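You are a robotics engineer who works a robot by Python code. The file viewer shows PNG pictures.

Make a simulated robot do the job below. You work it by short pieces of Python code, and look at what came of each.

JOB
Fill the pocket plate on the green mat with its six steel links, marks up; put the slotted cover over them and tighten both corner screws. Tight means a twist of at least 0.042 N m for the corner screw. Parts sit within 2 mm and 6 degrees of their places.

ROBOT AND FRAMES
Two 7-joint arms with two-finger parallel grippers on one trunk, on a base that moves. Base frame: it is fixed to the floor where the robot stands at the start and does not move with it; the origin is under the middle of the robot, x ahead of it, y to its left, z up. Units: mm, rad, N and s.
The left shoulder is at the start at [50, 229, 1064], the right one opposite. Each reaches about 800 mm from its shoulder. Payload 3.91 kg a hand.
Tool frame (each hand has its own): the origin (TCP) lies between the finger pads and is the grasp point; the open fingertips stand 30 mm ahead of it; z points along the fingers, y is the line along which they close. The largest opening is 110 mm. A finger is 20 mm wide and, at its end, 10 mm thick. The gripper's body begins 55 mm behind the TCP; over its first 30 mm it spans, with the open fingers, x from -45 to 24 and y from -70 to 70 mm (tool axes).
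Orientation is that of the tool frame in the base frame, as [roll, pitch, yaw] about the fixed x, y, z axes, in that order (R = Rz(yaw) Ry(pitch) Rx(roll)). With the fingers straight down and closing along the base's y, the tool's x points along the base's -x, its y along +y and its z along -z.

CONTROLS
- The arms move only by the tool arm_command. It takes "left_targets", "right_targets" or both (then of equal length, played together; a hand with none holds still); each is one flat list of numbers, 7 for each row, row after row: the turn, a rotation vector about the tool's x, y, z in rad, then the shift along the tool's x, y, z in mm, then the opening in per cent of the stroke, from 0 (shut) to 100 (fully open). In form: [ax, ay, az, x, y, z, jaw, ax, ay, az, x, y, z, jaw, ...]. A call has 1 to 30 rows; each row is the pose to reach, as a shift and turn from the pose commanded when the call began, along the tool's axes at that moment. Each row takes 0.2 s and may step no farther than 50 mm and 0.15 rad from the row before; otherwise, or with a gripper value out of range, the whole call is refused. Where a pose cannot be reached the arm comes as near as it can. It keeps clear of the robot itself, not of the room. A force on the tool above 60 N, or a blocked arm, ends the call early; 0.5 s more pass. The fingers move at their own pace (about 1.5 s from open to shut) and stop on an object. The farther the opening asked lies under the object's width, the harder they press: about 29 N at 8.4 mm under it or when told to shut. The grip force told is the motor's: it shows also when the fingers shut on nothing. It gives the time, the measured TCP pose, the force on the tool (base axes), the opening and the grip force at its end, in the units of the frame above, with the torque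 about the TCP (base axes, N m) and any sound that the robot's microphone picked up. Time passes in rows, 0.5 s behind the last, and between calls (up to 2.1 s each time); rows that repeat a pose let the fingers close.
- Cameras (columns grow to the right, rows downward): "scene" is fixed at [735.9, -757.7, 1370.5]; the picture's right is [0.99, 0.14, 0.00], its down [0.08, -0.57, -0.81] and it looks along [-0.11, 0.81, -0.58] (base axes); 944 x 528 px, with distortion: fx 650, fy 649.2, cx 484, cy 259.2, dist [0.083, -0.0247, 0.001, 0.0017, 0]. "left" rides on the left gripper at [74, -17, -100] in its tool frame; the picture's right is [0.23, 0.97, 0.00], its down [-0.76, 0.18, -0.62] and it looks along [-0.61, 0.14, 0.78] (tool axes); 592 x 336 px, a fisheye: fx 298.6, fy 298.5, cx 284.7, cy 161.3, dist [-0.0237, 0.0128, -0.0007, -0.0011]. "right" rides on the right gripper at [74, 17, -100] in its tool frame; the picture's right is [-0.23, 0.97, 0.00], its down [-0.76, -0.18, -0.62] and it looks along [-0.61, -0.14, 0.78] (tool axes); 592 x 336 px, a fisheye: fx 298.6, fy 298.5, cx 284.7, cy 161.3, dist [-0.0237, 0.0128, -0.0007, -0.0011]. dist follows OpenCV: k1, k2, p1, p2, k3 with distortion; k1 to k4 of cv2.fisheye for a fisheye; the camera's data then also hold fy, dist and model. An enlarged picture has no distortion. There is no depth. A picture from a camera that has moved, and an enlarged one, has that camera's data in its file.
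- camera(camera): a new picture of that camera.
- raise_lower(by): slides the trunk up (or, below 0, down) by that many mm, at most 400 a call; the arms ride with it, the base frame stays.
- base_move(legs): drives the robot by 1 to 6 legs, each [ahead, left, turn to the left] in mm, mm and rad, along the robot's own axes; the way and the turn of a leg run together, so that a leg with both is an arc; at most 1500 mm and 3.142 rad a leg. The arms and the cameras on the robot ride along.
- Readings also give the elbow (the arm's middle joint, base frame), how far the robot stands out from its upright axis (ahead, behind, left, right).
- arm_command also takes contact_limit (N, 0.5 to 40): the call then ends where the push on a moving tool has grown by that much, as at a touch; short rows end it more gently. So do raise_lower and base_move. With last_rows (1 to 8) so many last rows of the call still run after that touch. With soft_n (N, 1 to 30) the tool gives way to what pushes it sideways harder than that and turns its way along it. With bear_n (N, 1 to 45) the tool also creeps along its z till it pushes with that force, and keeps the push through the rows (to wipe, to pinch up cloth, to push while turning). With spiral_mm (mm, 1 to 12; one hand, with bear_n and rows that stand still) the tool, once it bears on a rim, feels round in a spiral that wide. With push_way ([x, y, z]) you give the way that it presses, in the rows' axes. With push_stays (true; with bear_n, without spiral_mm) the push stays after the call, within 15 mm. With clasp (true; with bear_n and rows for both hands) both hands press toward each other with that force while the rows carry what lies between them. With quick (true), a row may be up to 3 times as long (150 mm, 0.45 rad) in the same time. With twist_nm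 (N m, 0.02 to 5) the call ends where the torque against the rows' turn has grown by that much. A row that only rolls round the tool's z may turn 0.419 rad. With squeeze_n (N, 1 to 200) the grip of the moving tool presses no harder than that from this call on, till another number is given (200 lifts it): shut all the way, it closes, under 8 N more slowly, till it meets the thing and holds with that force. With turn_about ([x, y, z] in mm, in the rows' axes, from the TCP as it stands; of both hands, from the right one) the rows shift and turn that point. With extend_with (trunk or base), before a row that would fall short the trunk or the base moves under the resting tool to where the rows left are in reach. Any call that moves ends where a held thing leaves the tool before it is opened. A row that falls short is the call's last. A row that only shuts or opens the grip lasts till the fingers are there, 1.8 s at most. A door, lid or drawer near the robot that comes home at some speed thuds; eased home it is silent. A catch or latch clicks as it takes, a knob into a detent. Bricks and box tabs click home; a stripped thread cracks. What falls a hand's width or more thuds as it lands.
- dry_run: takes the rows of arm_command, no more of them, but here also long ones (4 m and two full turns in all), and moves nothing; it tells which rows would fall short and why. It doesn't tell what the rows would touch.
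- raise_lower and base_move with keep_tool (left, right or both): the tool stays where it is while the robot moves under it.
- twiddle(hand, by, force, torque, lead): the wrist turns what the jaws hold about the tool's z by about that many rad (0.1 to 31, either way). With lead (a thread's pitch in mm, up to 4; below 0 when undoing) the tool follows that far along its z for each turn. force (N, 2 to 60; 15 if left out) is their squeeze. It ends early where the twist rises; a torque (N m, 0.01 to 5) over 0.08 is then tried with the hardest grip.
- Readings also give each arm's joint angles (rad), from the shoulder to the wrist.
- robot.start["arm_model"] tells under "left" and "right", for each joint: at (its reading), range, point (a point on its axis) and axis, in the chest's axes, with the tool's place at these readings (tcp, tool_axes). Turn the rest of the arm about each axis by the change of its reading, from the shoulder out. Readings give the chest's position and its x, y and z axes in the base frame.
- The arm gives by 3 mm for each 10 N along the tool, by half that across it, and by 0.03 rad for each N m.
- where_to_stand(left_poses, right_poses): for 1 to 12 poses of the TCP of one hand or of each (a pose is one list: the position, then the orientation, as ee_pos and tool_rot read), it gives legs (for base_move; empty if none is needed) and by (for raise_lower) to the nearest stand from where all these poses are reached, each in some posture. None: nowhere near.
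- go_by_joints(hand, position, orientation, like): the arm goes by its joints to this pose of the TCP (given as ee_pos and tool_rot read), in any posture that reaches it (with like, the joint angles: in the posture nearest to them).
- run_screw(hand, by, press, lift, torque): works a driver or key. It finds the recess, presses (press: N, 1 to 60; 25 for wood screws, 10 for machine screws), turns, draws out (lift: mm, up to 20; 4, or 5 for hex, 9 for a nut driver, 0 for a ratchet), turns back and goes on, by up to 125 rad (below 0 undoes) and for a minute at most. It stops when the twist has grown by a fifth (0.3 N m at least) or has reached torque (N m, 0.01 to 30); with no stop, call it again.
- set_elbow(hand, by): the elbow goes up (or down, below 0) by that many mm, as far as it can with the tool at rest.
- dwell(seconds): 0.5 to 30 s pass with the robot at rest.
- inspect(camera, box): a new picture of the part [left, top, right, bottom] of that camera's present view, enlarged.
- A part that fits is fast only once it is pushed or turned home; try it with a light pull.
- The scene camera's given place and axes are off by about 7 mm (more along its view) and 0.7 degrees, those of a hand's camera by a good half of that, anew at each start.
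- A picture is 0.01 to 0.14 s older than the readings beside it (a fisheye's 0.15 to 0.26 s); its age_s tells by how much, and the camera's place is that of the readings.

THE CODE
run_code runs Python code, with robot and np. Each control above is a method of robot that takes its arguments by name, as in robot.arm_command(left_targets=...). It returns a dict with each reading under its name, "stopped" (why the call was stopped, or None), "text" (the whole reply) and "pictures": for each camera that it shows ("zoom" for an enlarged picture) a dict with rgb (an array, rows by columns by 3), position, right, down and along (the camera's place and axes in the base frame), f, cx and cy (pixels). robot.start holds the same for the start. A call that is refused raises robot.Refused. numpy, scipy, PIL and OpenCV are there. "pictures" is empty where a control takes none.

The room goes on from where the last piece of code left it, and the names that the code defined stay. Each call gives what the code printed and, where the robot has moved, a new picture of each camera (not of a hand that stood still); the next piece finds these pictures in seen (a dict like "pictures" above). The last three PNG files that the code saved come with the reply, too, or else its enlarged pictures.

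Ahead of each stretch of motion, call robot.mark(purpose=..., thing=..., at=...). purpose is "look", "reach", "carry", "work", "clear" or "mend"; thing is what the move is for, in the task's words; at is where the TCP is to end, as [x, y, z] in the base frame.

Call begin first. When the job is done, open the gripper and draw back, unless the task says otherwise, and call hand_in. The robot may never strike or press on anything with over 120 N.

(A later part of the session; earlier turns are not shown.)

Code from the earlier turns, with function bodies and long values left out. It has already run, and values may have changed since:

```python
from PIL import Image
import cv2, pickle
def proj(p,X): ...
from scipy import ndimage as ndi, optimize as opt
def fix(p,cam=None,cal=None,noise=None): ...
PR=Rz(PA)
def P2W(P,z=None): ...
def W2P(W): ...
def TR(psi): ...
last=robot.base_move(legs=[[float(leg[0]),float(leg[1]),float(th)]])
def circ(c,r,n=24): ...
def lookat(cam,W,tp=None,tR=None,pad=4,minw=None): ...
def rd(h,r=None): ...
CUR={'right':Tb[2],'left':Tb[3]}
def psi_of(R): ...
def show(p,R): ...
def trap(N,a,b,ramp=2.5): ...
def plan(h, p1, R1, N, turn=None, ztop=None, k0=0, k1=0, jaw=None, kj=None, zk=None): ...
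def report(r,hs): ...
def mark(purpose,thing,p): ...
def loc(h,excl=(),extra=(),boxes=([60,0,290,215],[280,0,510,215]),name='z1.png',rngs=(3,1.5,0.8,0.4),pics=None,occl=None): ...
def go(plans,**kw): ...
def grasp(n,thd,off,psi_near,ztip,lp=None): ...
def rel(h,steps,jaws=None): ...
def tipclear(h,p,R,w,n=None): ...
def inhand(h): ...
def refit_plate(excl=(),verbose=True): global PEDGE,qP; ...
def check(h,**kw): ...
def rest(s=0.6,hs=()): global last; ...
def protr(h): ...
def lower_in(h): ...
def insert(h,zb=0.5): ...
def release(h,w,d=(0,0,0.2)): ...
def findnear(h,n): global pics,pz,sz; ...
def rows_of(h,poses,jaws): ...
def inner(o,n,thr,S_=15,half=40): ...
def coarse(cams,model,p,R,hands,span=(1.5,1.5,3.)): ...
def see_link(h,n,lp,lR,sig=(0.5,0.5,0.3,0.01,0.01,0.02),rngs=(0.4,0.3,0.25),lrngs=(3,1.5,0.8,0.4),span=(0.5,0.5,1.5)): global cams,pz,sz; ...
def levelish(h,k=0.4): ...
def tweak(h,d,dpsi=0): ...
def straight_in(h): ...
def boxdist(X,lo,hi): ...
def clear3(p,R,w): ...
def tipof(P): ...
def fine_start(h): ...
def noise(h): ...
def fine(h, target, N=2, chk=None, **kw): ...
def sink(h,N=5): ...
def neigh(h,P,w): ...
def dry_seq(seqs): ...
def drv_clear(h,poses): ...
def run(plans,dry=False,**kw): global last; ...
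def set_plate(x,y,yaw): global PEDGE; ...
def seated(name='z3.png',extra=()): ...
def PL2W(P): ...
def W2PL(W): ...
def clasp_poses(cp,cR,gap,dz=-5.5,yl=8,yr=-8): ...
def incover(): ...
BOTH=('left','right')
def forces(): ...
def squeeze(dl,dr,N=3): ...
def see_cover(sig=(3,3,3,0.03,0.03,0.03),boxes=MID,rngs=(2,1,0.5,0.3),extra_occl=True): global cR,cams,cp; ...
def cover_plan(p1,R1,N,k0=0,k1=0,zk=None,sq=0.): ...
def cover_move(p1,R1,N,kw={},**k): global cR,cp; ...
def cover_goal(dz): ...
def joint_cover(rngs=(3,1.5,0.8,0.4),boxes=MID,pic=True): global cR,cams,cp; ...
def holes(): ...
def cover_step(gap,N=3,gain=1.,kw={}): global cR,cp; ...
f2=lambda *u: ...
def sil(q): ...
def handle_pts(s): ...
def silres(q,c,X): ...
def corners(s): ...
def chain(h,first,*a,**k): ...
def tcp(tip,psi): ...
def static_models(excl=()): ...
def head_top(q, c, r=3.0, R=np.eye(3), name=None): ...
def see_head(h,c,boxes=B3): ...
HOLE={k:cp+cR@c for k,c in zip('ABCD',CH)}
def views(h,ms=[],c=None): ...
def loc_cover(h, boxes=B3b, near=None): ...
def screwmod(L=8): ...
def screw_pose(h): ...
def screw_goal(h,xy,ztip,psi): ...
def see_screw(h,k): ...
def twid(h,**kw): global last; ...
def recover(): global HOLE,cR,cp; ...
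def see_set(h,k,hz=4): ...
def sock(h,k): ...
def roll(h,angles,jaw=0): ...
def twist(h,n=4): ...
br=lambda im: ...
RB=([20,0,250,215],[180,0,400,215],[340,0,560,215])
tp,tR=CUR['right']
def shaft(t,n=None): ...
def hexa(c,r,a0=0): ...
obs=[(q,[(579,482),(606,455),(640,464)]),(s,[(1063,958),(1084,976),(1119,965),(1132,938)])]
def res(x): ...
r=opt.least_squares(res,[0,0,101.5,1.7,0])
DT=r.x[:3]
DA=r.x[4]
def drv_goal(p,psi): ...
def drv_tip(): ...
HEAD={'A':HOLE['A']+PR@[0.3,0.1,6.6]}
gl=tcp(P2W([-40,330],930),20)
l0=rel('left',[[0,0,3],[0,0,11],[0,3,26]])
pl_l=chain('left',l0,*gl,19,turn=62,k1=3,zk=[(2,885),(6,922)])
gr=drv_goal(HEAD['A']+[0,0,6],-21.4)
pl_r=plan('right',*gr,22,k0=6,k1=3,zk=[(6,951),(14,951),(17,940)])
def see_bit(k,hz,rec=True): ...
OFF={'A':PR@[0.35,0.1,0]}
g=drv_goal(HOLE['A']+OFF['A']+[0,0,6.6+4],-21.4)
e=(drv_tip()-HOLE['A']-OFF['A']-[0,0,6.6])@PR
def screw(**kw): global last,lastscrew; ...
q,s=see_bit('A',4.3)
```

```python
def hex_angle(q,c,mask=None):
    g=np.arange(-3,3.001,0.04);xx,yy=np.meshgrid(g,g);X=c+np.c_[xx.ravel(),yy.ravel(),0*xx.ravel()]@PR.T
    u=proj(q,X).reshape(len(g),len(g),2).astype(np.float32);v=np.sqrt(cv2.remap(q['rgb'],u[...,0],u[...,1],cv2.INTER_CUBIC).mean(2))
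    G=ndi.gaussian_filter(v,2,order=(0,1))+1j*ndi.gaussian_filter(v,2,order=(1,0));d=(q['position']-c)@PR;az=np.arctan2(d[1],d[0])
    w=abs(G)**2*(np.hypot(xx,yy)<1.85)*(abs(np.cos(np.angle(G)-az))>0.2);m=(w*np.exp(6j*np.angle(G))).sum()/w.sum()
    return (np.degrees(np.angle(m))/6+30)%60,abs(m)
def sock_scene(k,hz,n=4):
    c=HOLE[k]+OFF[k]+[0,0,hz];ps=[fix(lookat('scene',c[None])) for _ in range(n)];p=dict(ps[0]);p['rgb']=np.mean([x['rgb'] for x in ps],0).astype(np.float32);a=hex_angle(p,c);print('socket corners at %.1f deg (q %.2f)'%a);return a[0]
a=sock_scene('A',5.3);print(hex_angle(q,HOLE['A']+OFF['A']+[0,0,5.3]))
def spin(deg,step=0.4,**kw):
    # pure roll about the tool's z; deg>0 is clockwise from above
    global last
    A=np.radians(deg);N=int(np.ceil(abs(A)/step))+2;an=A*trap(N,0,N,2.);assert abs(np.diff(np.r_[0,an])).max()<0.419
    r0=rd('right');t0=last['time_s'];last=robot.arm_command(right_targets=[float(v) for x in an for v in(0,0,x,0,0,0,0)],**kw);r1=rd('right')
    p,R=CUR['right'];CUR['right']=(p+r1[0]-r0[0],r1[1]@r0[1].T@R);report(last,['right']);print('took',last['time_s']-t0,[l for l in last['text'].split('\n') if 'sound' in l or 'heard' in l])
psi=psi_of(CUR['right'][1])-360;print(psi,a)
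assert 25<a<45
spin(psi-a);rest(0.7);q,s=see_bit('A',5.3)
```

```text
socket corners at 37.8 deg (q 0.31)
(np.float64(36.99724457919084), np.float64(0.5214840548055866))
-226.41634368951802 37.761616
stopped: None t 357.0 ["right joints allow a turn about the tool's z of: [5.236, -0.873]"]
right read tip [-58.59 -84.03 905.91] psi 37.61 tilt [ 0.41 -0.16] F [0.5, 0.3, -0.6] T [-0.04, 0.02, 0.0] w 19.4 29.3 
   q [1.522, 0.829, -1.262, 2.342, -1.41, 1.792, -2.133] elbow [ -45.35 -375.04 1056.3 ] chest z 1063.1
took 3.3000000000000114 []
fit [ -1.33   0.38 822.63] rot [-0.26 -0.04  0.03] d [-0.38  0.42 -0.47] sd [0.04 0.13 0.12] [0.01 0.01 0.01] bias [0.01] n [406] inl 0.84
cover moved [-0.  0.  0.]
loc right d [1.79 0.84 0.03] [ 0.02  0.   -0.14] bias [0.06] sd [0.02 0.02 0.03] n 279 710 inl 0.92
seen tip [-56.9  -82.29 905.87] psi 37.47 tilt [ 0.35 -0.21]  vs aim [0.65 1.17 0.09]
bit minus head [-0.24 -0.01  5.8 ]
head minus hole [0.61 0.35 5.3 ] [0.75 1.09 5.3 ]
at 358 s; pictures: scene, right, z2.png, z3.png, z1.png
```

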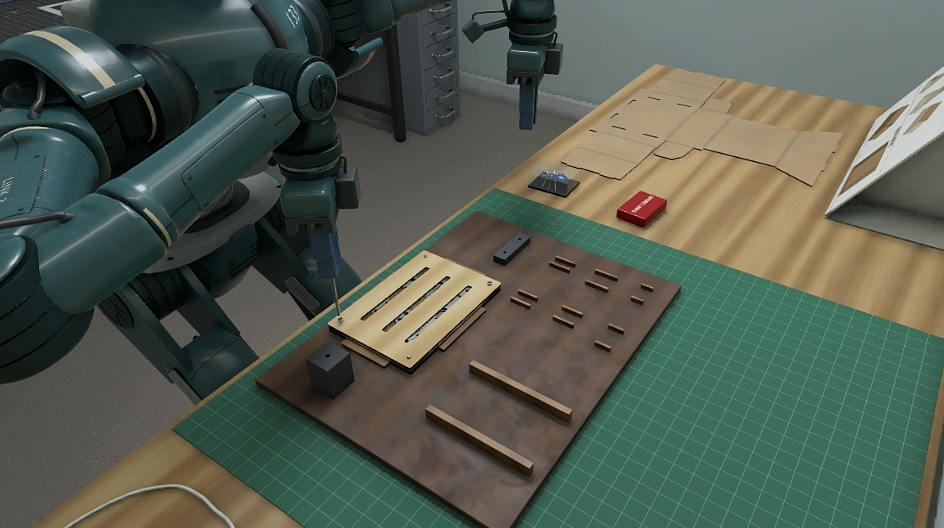

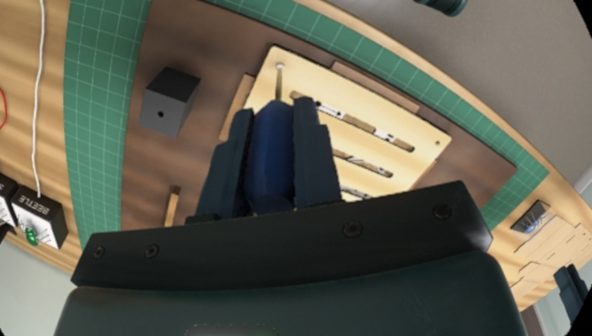

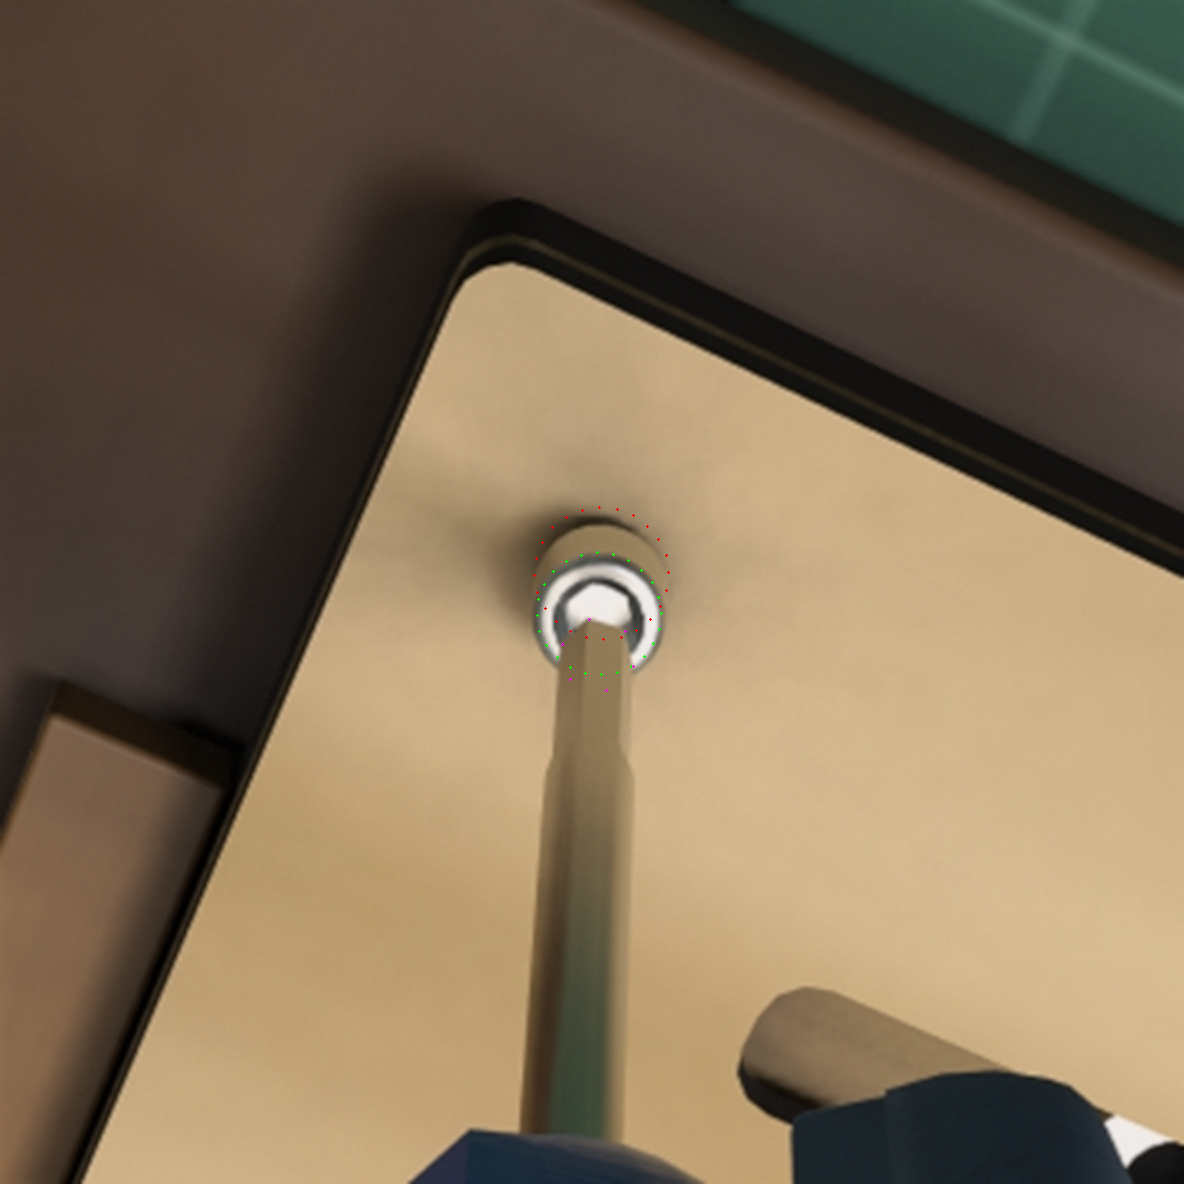

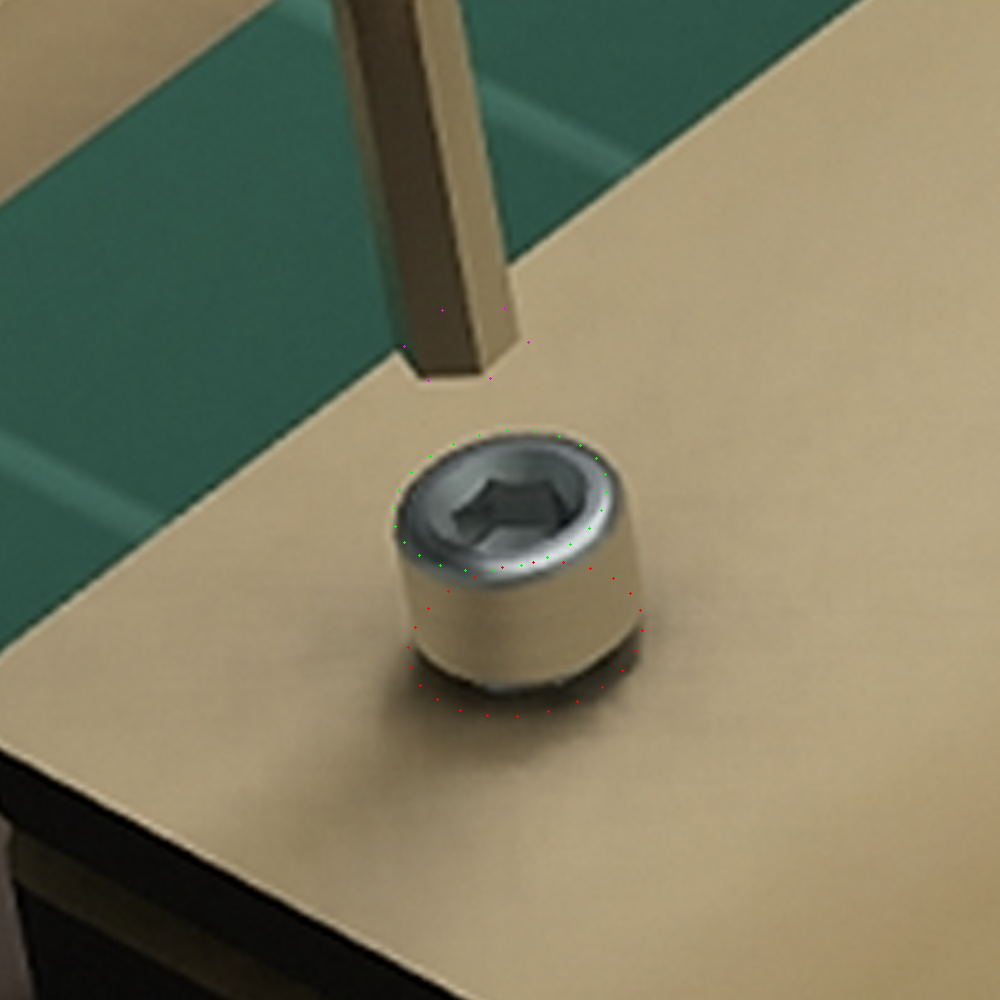

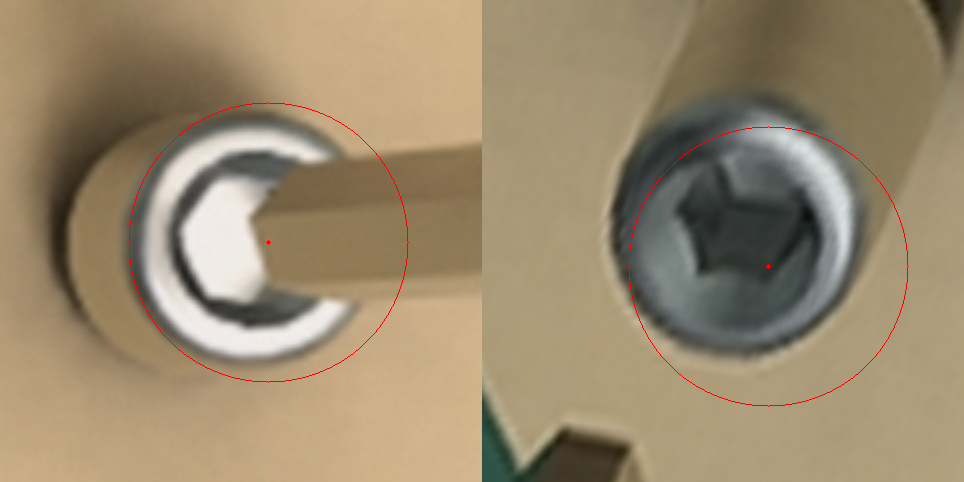

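```python
def dip(k,hz,depth=2.3,bias=(0.05,0.05)):
    e=(HOLE[k]+OFF[k]+[0,0,hz]-drv_tip())@PR+[*bias,0]
    zs=[e[2]*0.3,e[2]*0.6,e[2]+1,e[2]+0.2]+list(e[2]-np.linspace(0.5,depth,4))
    r0=rd('right');p,R=CUR['right']
    run({'right':rel('right',[[e[0],e[1],z] for z in zs])},contact_limit=3);rest(0.7,['right'])
OFF['A']=PR@[0.3,0.08,0]
dip('A',5.3);q,s=see_bit('A',5.3)
```

```text
aim  tip [-56.32 -82.15 897.77] psi 37.47 tilt [ 0.35 -0.21]
stopped: None t 359.5 ["right joints allow a turn about the tool's z of: [5.236, -0.873]"]
right read tip [-57.21 -83.23 898.5 ] psi 37.72 tilt [0.21 0.2 ] F [-0.3, 0.9, 0.1] T [0.05, -0.06, 0.0] w 19.4 28.8 
   q [1.501, 0.841, -1.271, 2.346, -1.433, 1.777, -2.149] elbow [ -49.3  -379.29 1054.3 ] chest z 1063.3
right F [0.1, 0.2, -1.3] T [0.05, -0.04, -0.01] w 19.4 t 360.2
fit [ -1.34   0.36 822.62] rot [-0.25 -0.04  0.03] d [-0.39  0.39 -0.48] sd [0.04 0.13 0.12] [0.02 0.01 0.01] bias [0.01] n [404] inl 0.86
cover moved [-0.   -0.04  0.  ]
loc right d [ 0.68 -0.33  0.27] [ 0.18 -0.    0.24] bias [0.05] sd [0.02 0.02 0.03] n 258 746 inl 0.90
seen tip [-56.04 -82.61 898.41] psi 37.84 tilt [0.2  0.16]  vs aim [ 0.27 -0.46  0.63]
bit minus head [ 0.43  0.19 -1.66]
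head minus hole [0.56 0.33 5.3 ] [-0.29 -1.58  5.3 ]
at 360 s; pictures: scene, right, z2.png, z3.png, z1.png
```

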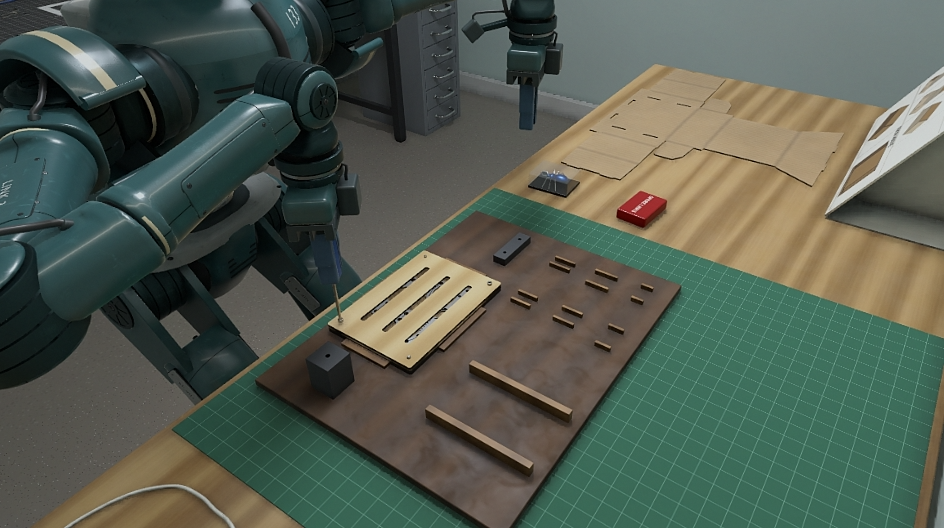

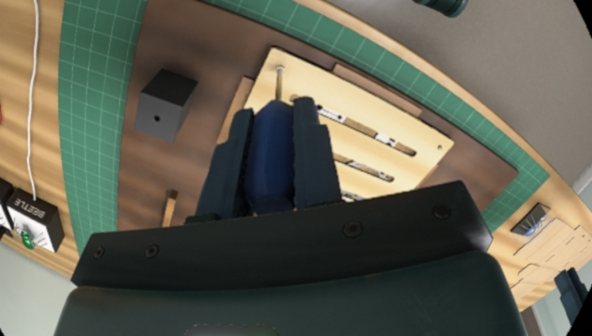

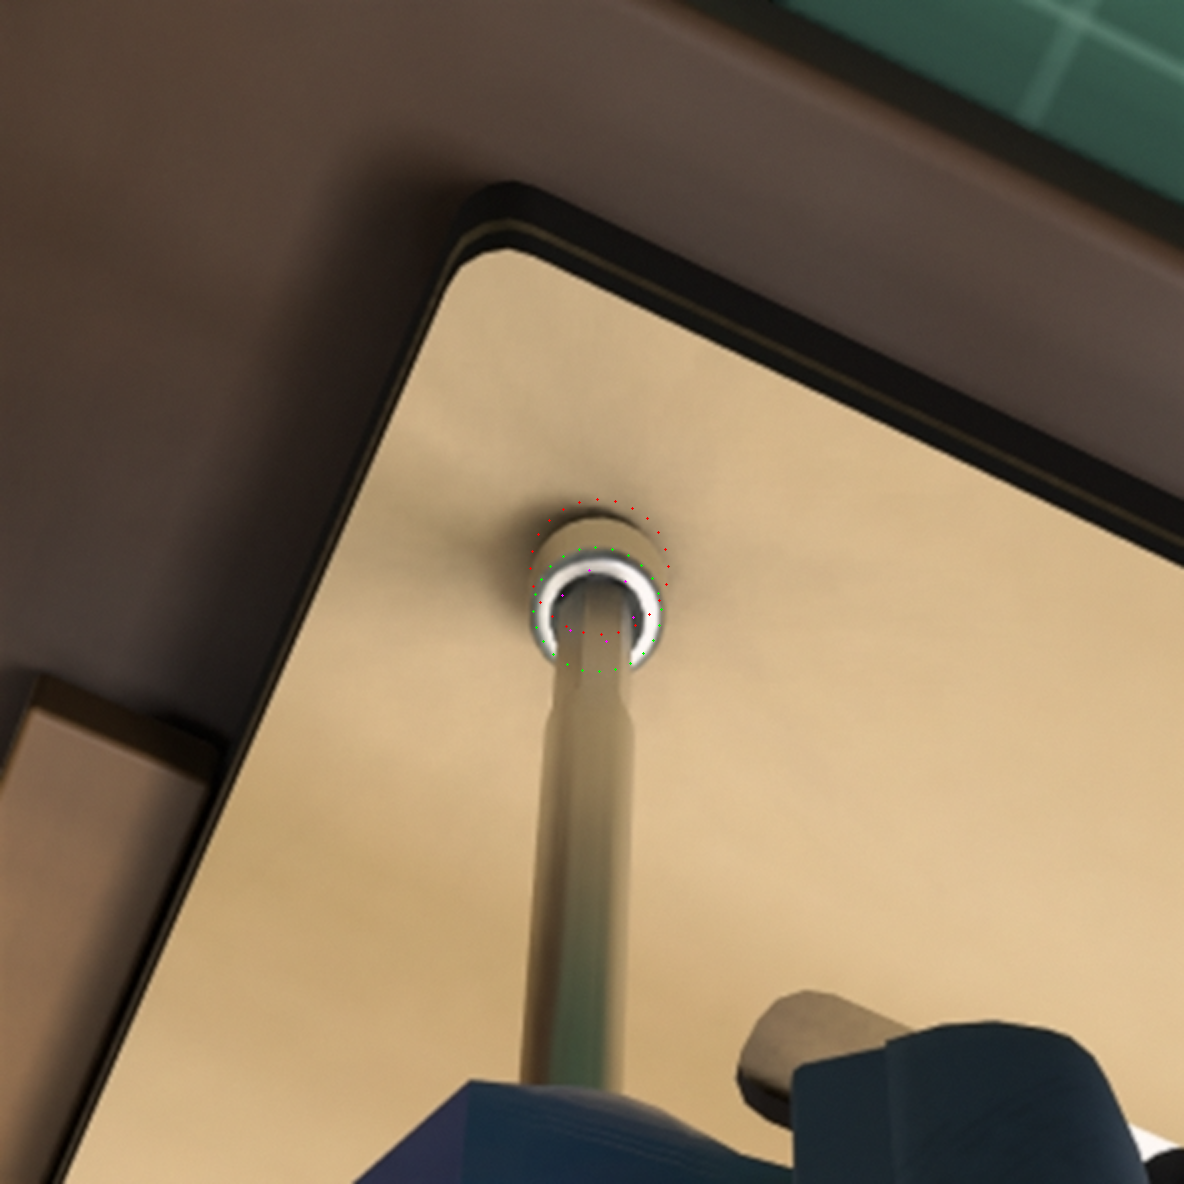

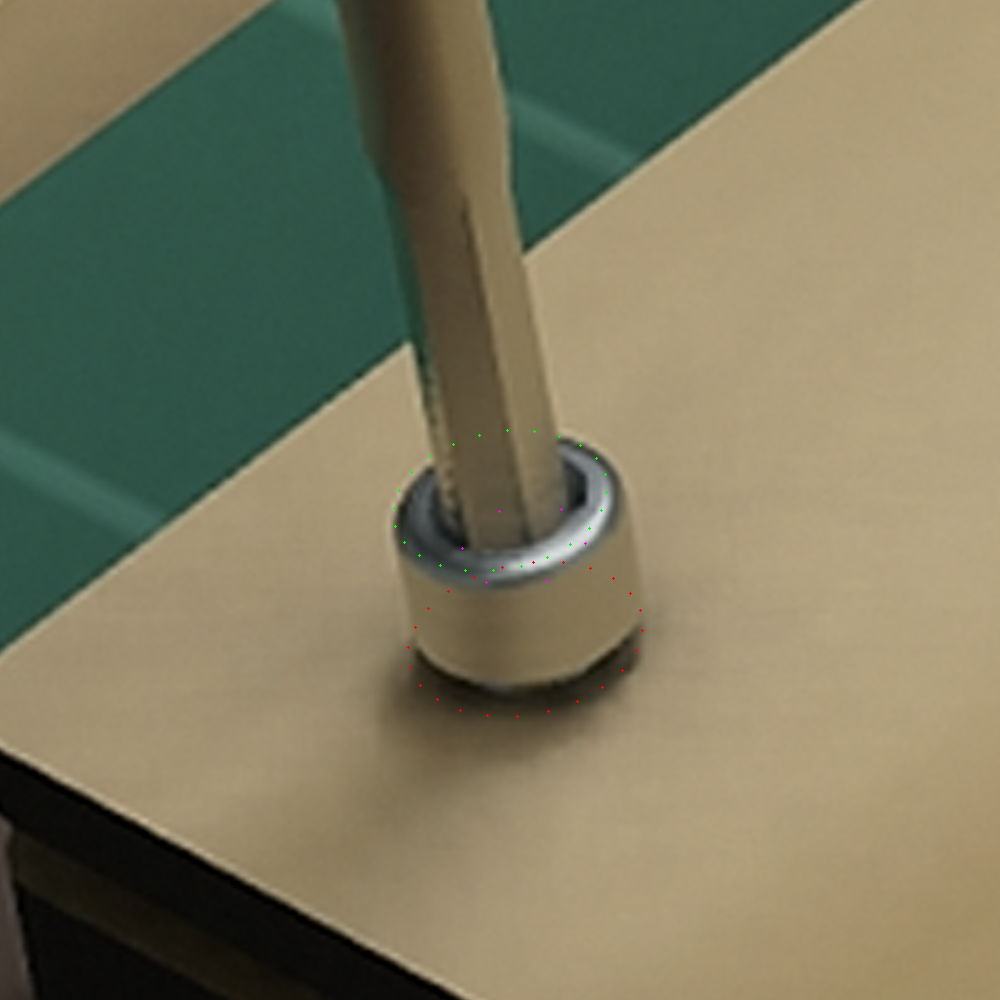

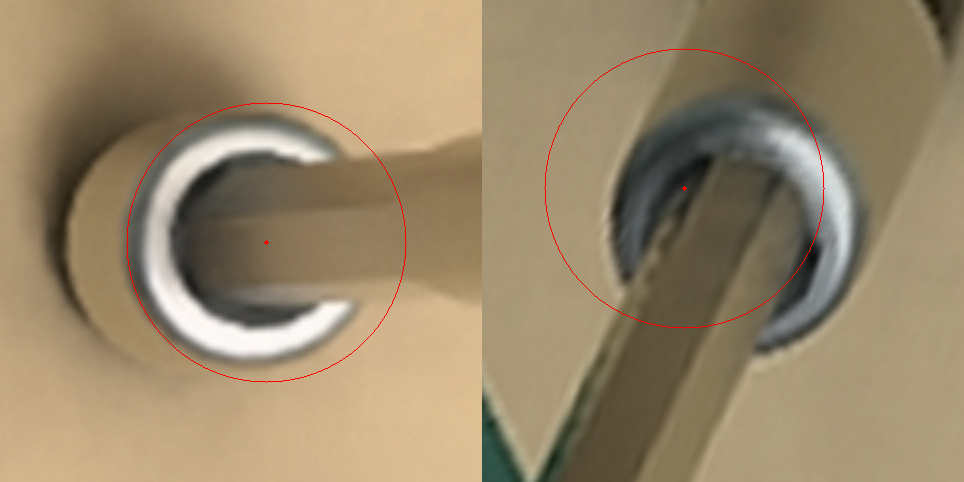

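```python
spin(270,step=0.33,bear_n=4,twist_nm=0.12);rest(0.6,['right']);q,s=see_bit('A',4.8)
```

```text
stopped: None t 363.9 ["right joints allow a turn about the tool's z of: [0.349, -5.585]"]
right read tip [-58.78 -85.23 897.  ] psi 127.62 tilt [0.7  0.18] F [1.0, 0.4, 3.3] T [0.02, -0.11, 0.02] w 19.4 29.1 
   q [1.585, 0.857, -1.363, 2.353, -1.421, 1.717, 2.562] elbow [ -50.99 -382.66 1073.  ] chest z 1063.4
took 3.6999999999999886 []
right F [0.3, -0.4, 2.6] T [-0.02, -0.1, -0.01] w 19.4 t 364.5
fit [ -1.34   0.15 822.65] rot [-0.17 -0.05  0.03] d [-0.39  0.22 -0.45] sd [0.04 0.13 0.12] [0.02 0.01 0.01] bias [0.01] n [403] inl 0.88
cover moved [-0.03 -0.18  0.  ]
loc right d [2.34 1.2  0.42] [-0.06  0.11 -0.03] bias [-0.02] sd [0.02 0.03 0.05] n 378 213 inl 0.76
seen tip [-56.62 -82.88 897.37] psi 127.60 tilt [0.65 0.12]  vs aim [0.97 1.7  0.46]
bit minus head [ 0.    0.18 -2.19]
head minus hole [0.23 0.33 4.8 ] [0.93 1.17 4.8 ]
at 365 s; pictures: scene, right, z2.png, z3.png, z1.png
```

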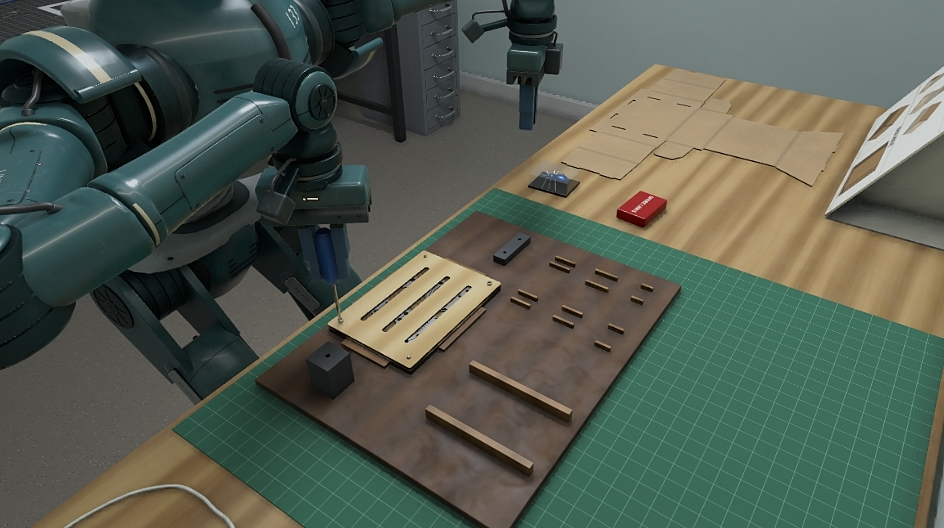

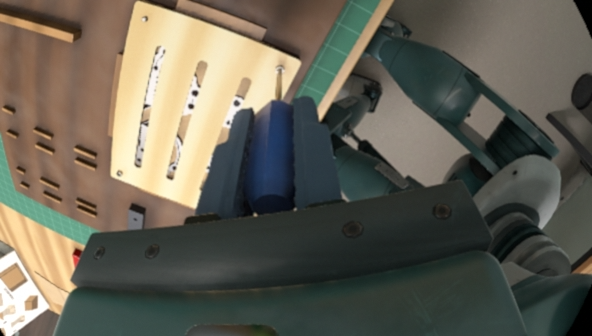

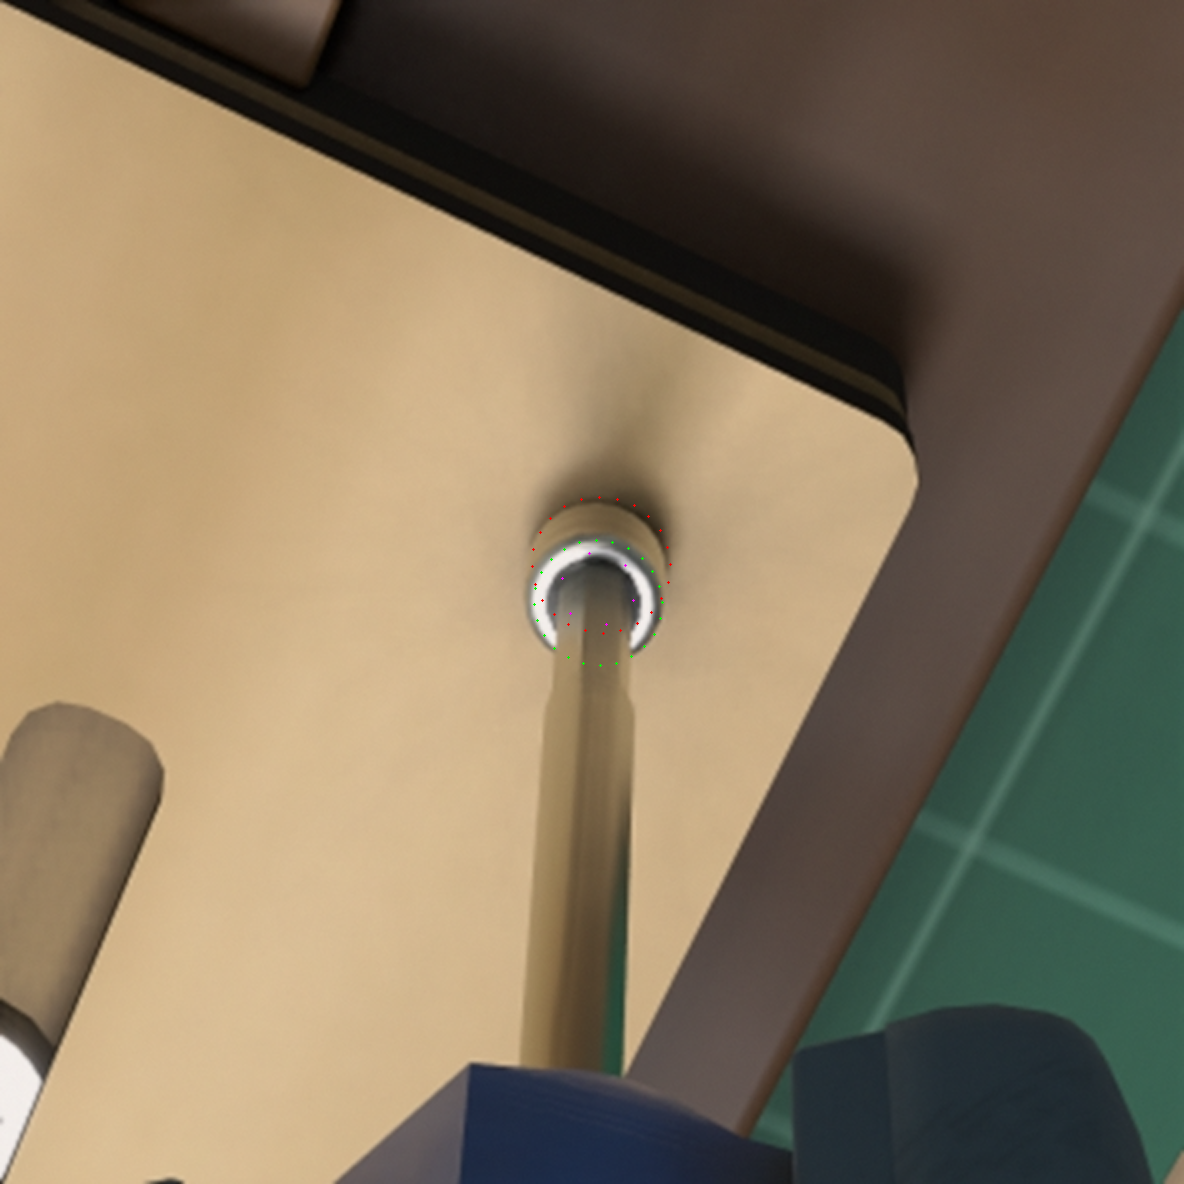

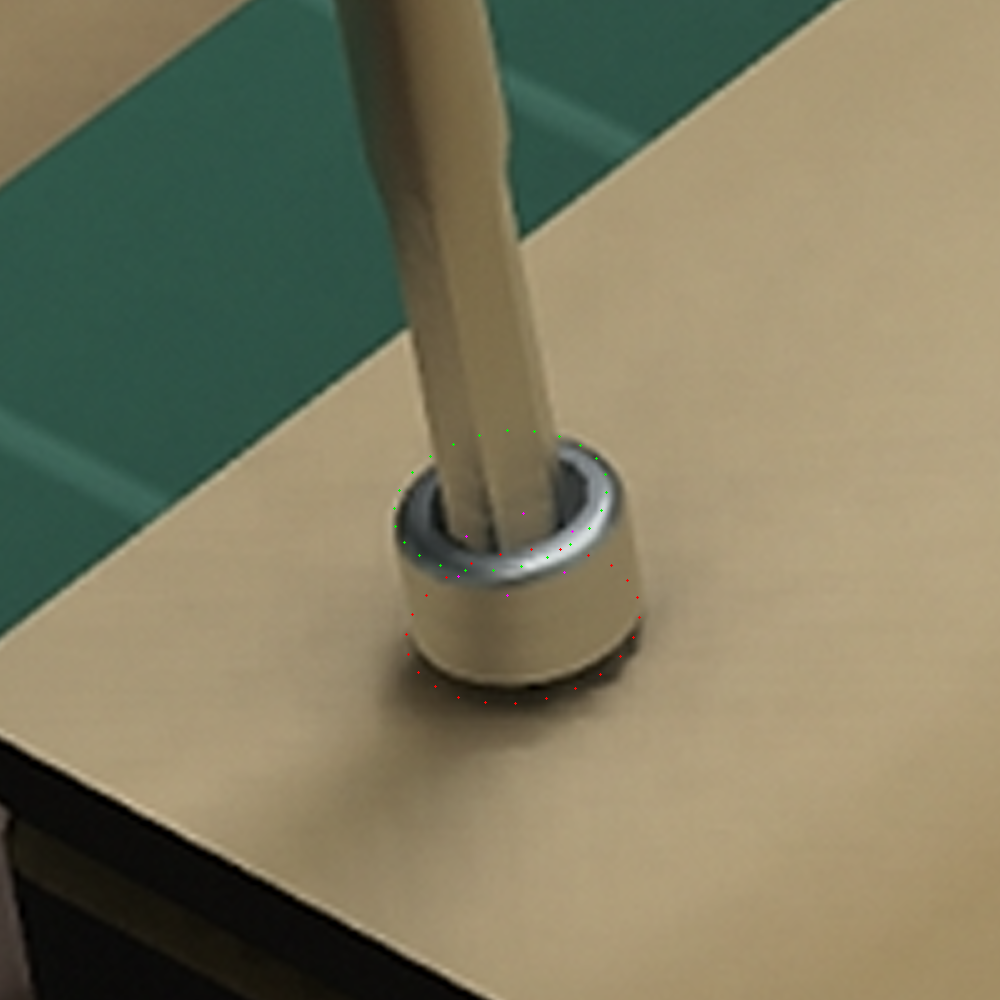

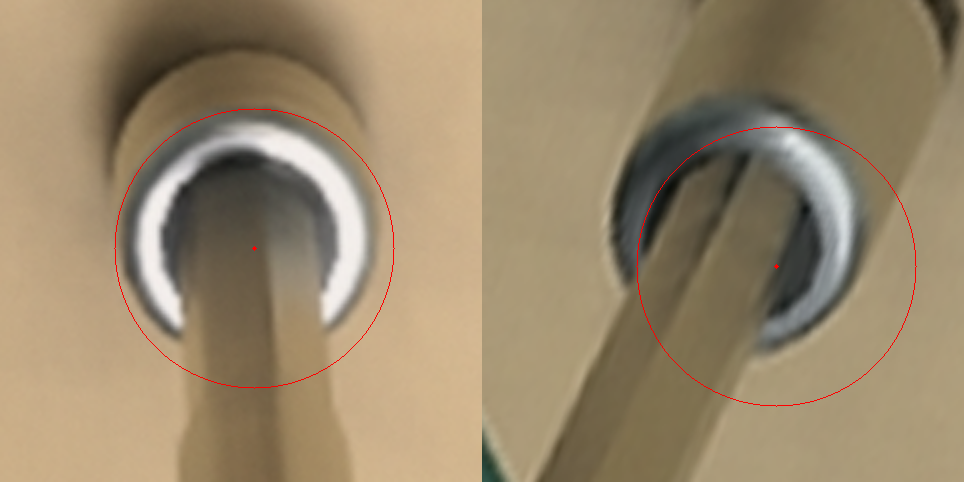

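```python
def windback(deg,lift=5.5):
    global last
    A=-np.radians(deg);N=int(np.ceil(abs(A)/0.4))+2;an=A*trap(N,0,N,2.)
    rows=[(0,0,0,0,0,-lift*f,0) for f in(0.3,0.8,1)]+[(0,0,x,0,0,-lift,0) for x in an]
    r0=rd('right');last=robot.arm_command(right_targets=[float(v) for r in rows for v in r]);r1=rd('right')
    p,R=CUR['right'];CUR['right']=(p+r1[0]-r0[0],r1[1]@r0[1].T@R);report(last,['right']);rest(0.6)
def bit_err(k,hz):
    recover();loc('right',boxes=RB,name=None);e=(drv_tip()-HOLE[k]-OFF[k]-[0,0,hz])@PR;print('bit minus socket',e,'psi mod 60 %.1f'%(psi_of(CUR['right'][1])%60));return e
windback(302);e=bit_err('A',4.8);a=sock_scene('A',4.8);assert e[2]>1.5
dip('A',4.8);e=bit_err('A',4.8);assert e[2]<-1.3
spin(300,step=0.33,bear_n=4,twist_nm=0.12);rest(0.6,['right']);q,s=see_bit('A',4.2)
```

```text
stopped: None t 368.7 ["right joints allow a turn about the tool's z of: [5.76, -0.175]"]
right read tip [-58.29 -84.47 900.11] psi 69.64 tilt [ 0.32 -0.06] F [-0.2, 0.6, -0.4] T [0.01, 0.01, 0.0] w 19.4 28.7 
   q [1.487, 0.836, -1.248, 2.346, -1.431, 1.796, -2.7] elbow [ -46.96 -374.93 1052.3 ] chest z 1063.8
fit [ -1.35   0.15 822.67] rot [-0.17 -0.04  0.03] d [-0.37  0.39 -0.43] sd [0.04 0.13 0.12] [0.02 0.01 0.01] bias [0.01] n [406] inl 0.87
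cover moved [-0.02  0.01  0.  ]
loc right d [ 0.61 -0.32  0.55] [ 0.02 -0.06 -0.09] bias [-0.01] sd [0.02 0.03 0.03] n 253 1065 inl 0.95
seen tip [-56.57 -83.2  900.84] psi 69.59 tilt [ 0.29 -0.02]  vs aim [-0.34 -1.19  0.37]
bit minus socket [-0.44 -0.39  1.26] psi mod 60 9.6
socket corners at 9.7 deg (q 0.40)
Traceback (most recent call last):
  File "code120", line 9, in <module>
    windback(302);e=bit_err('A',4.8);a=sock_scene('A',4.8);assert e[2]>1.5
                                                                  ^^^^^^^^
AssertionError
at 369 s; pictures: scene, right, 814_zoom.png, 815_zoom.png, 816_zoom.png
```

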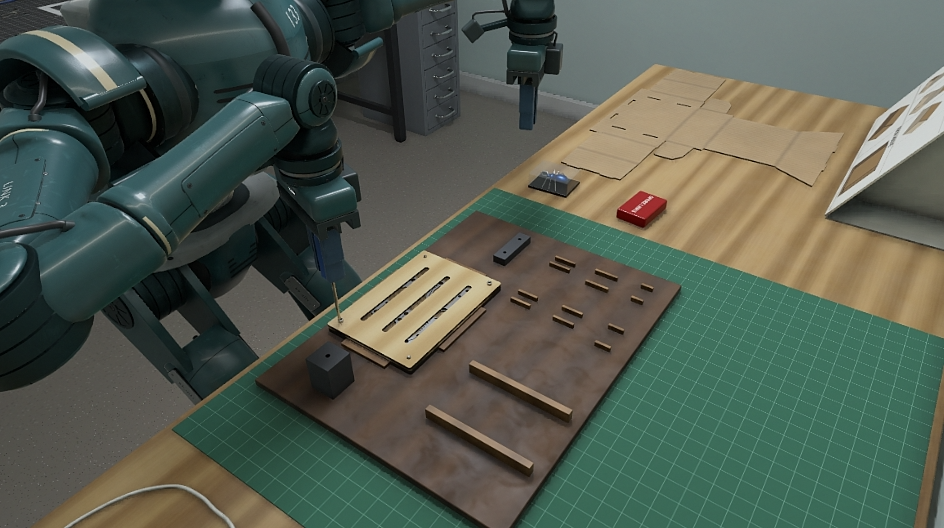

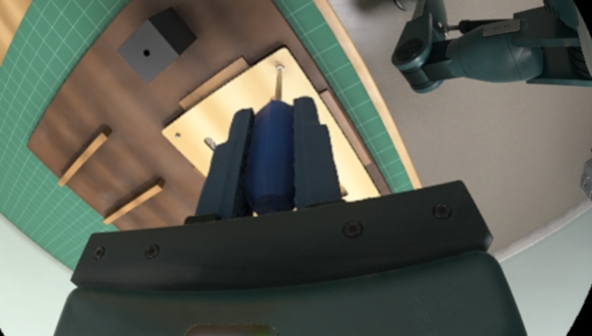

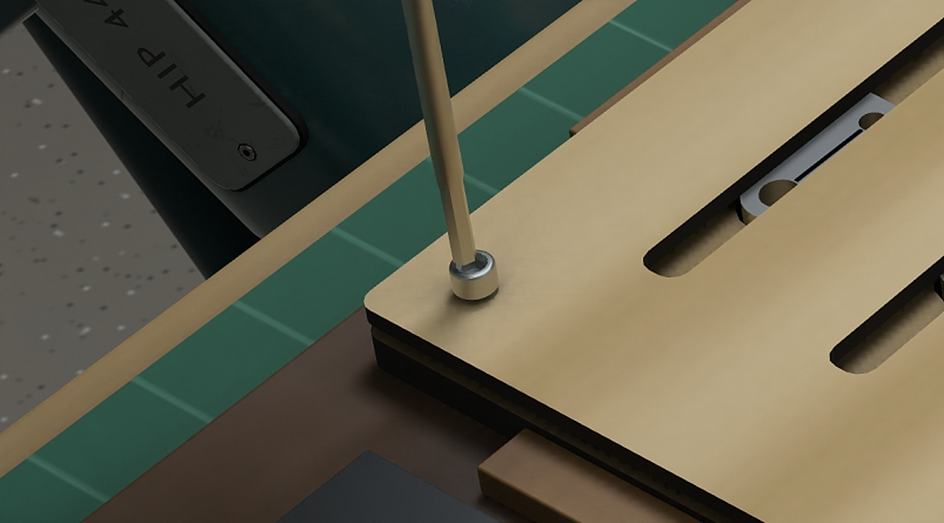

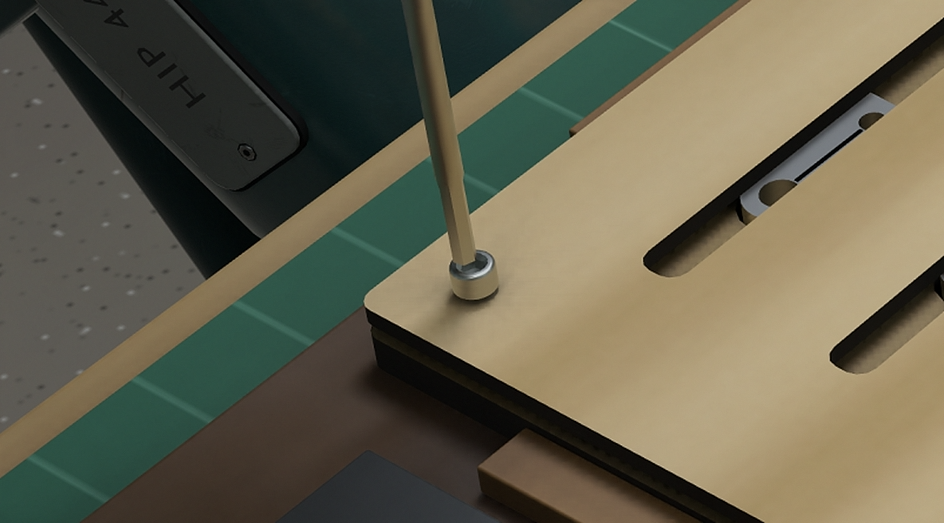

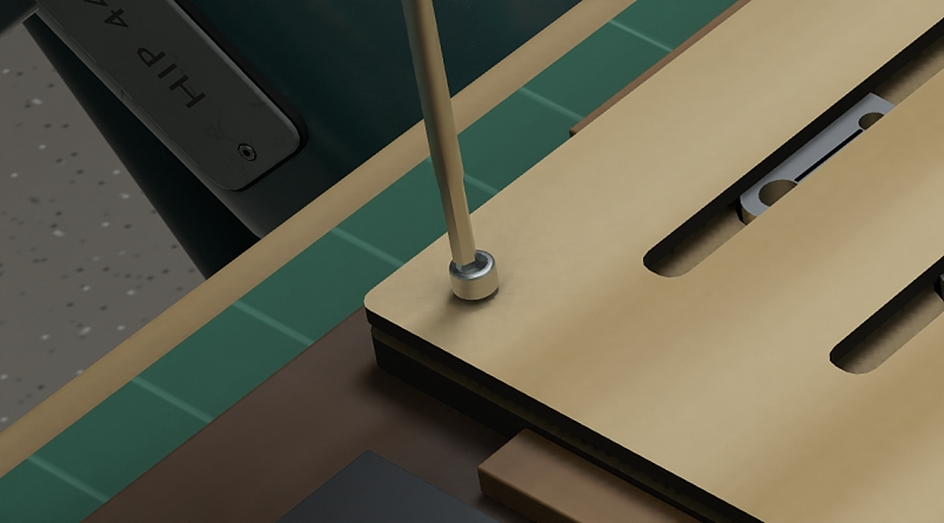

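```python
def dip(k,hz,depth=2.3,bias=(0.05,0.05)):
    e=(HOLE[k]+OFF[k]+[0,0,hz]-drv_tip())@PR+[*bias,0];n=max(2,int(-e[2]/1.5+0.9))
    zs=list(np.linspace(0,e[2]+0.2,n+1)[1:])+list(e[2]-np.linspace(0.5,depth,4))
    run({'right':rel('right',[[e[0],e[1],z] for z in zs])},contact_limit=3);rest(0.6,['right'])
dip('A',4.8);e=bit_err('A',4.8);assert e[2]<-1.3
spin(300,step=0.33,bear_n=4,twist_nm=0.12);rest(0.6,['right']);q,s=see_bit('A',4.2)
```

```text
aim  tip [-56.08 -82.76 897.28] psi 69.59 tilt [ 0.29 -0.02]
stopped: None t 370.7 ["right joints allow a turn about the tool's z of: [5.76, -0.175]"]
right read tip [-56.64 -84.94 898.4 ] psi 69.41 tilt [0.23 0.03] F [-0.7, 0.5, 0.0] T [0.02, 0.08, -0.03] w 19.4 28.9 
   q [1.482, 0.834, -1.253, 2.344, -1.44, 1.792, -2.7] elbow [ -47.49 -374.07 1049.6 ] chest z 1063.8
right F [-0.8, 1.2, -0.5] T [0.05, 0.04, -0.04] w 19.4 t 371.3
fit [ -1.35   0.19 822.63] rot [-0.16 -0.04  0.03] d [-0.35  0.42 -0.47] sd [0.04 0.13 0.12] [0.01 0.01 0.01] bias [0.01] n [403] inl 0.88
cover moved [0.03 0.01 0.  ]
loc right d [1.15 0.92 0.25] [-0.    0.05  0.04] bias [-0.02] sd [0.02 0.03 0.03] n 252 1059 inl 0.95
seen tip [-55.79 -82.56 898.04] psi 69.53 tilt [ 0.14 -0.05]  vs aim [0.29 0.2  0.76]
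bit minus socket [ 0.11  0.22 -1.54] psi mod 60 9.5
stopped: None t 375.3 ["right joints allow a turn about the tool's z of: [0.524, -5.411]"]
right read tip [-57.43 -83.93 896.3 ] psi 129.34 tilt [ 0.58 -0.12] F [0.3, -0.3, 3.7] T [0.0, 0.01, -0.01] w 19.4 29.0 
   q [1.562, 0.85, -1.344, 2.349, -1.429, 1.731, 2.531] elbow [ -50.43 -376.5  1067.6 ] chest z 1063.8
took 4.0 []
right F [0.5, 0.7, 3.3] T [0.0, 0.02, 0.01] w 19.4 t 375.9
fit [ -1.17   0.22 822.66] rot [-0.13 -0.05  0.03] d [-0.2   0.45 -0.44] sd [0.04 0.13 0.12] [0.01 0.01 0.01] bias [0.01] n [406] inl 0.86
cover moved [0.15 0.06 0.  ]
loc right d [ 0.65 -0.14  0.64] [-0.05 -0.07  0.1 ] bias [-0.02] sd [0.02 0.04 0.05] n 378 210 inl 0.78
seen tip [-56.32 -82.58 896.81] psi 129.51 tilt [ 0.69 -0.11]  vs aim [ 0.18 -1.1   0.77]
bit minus head [ 0.13  0.16 -2.15]
head minus hole [0.27 0.35 4.2 ] [-0.45 -1.72  4.2 ]
at 376 s; pictures: scene, right, z2.png, z3.png, z1.png
```

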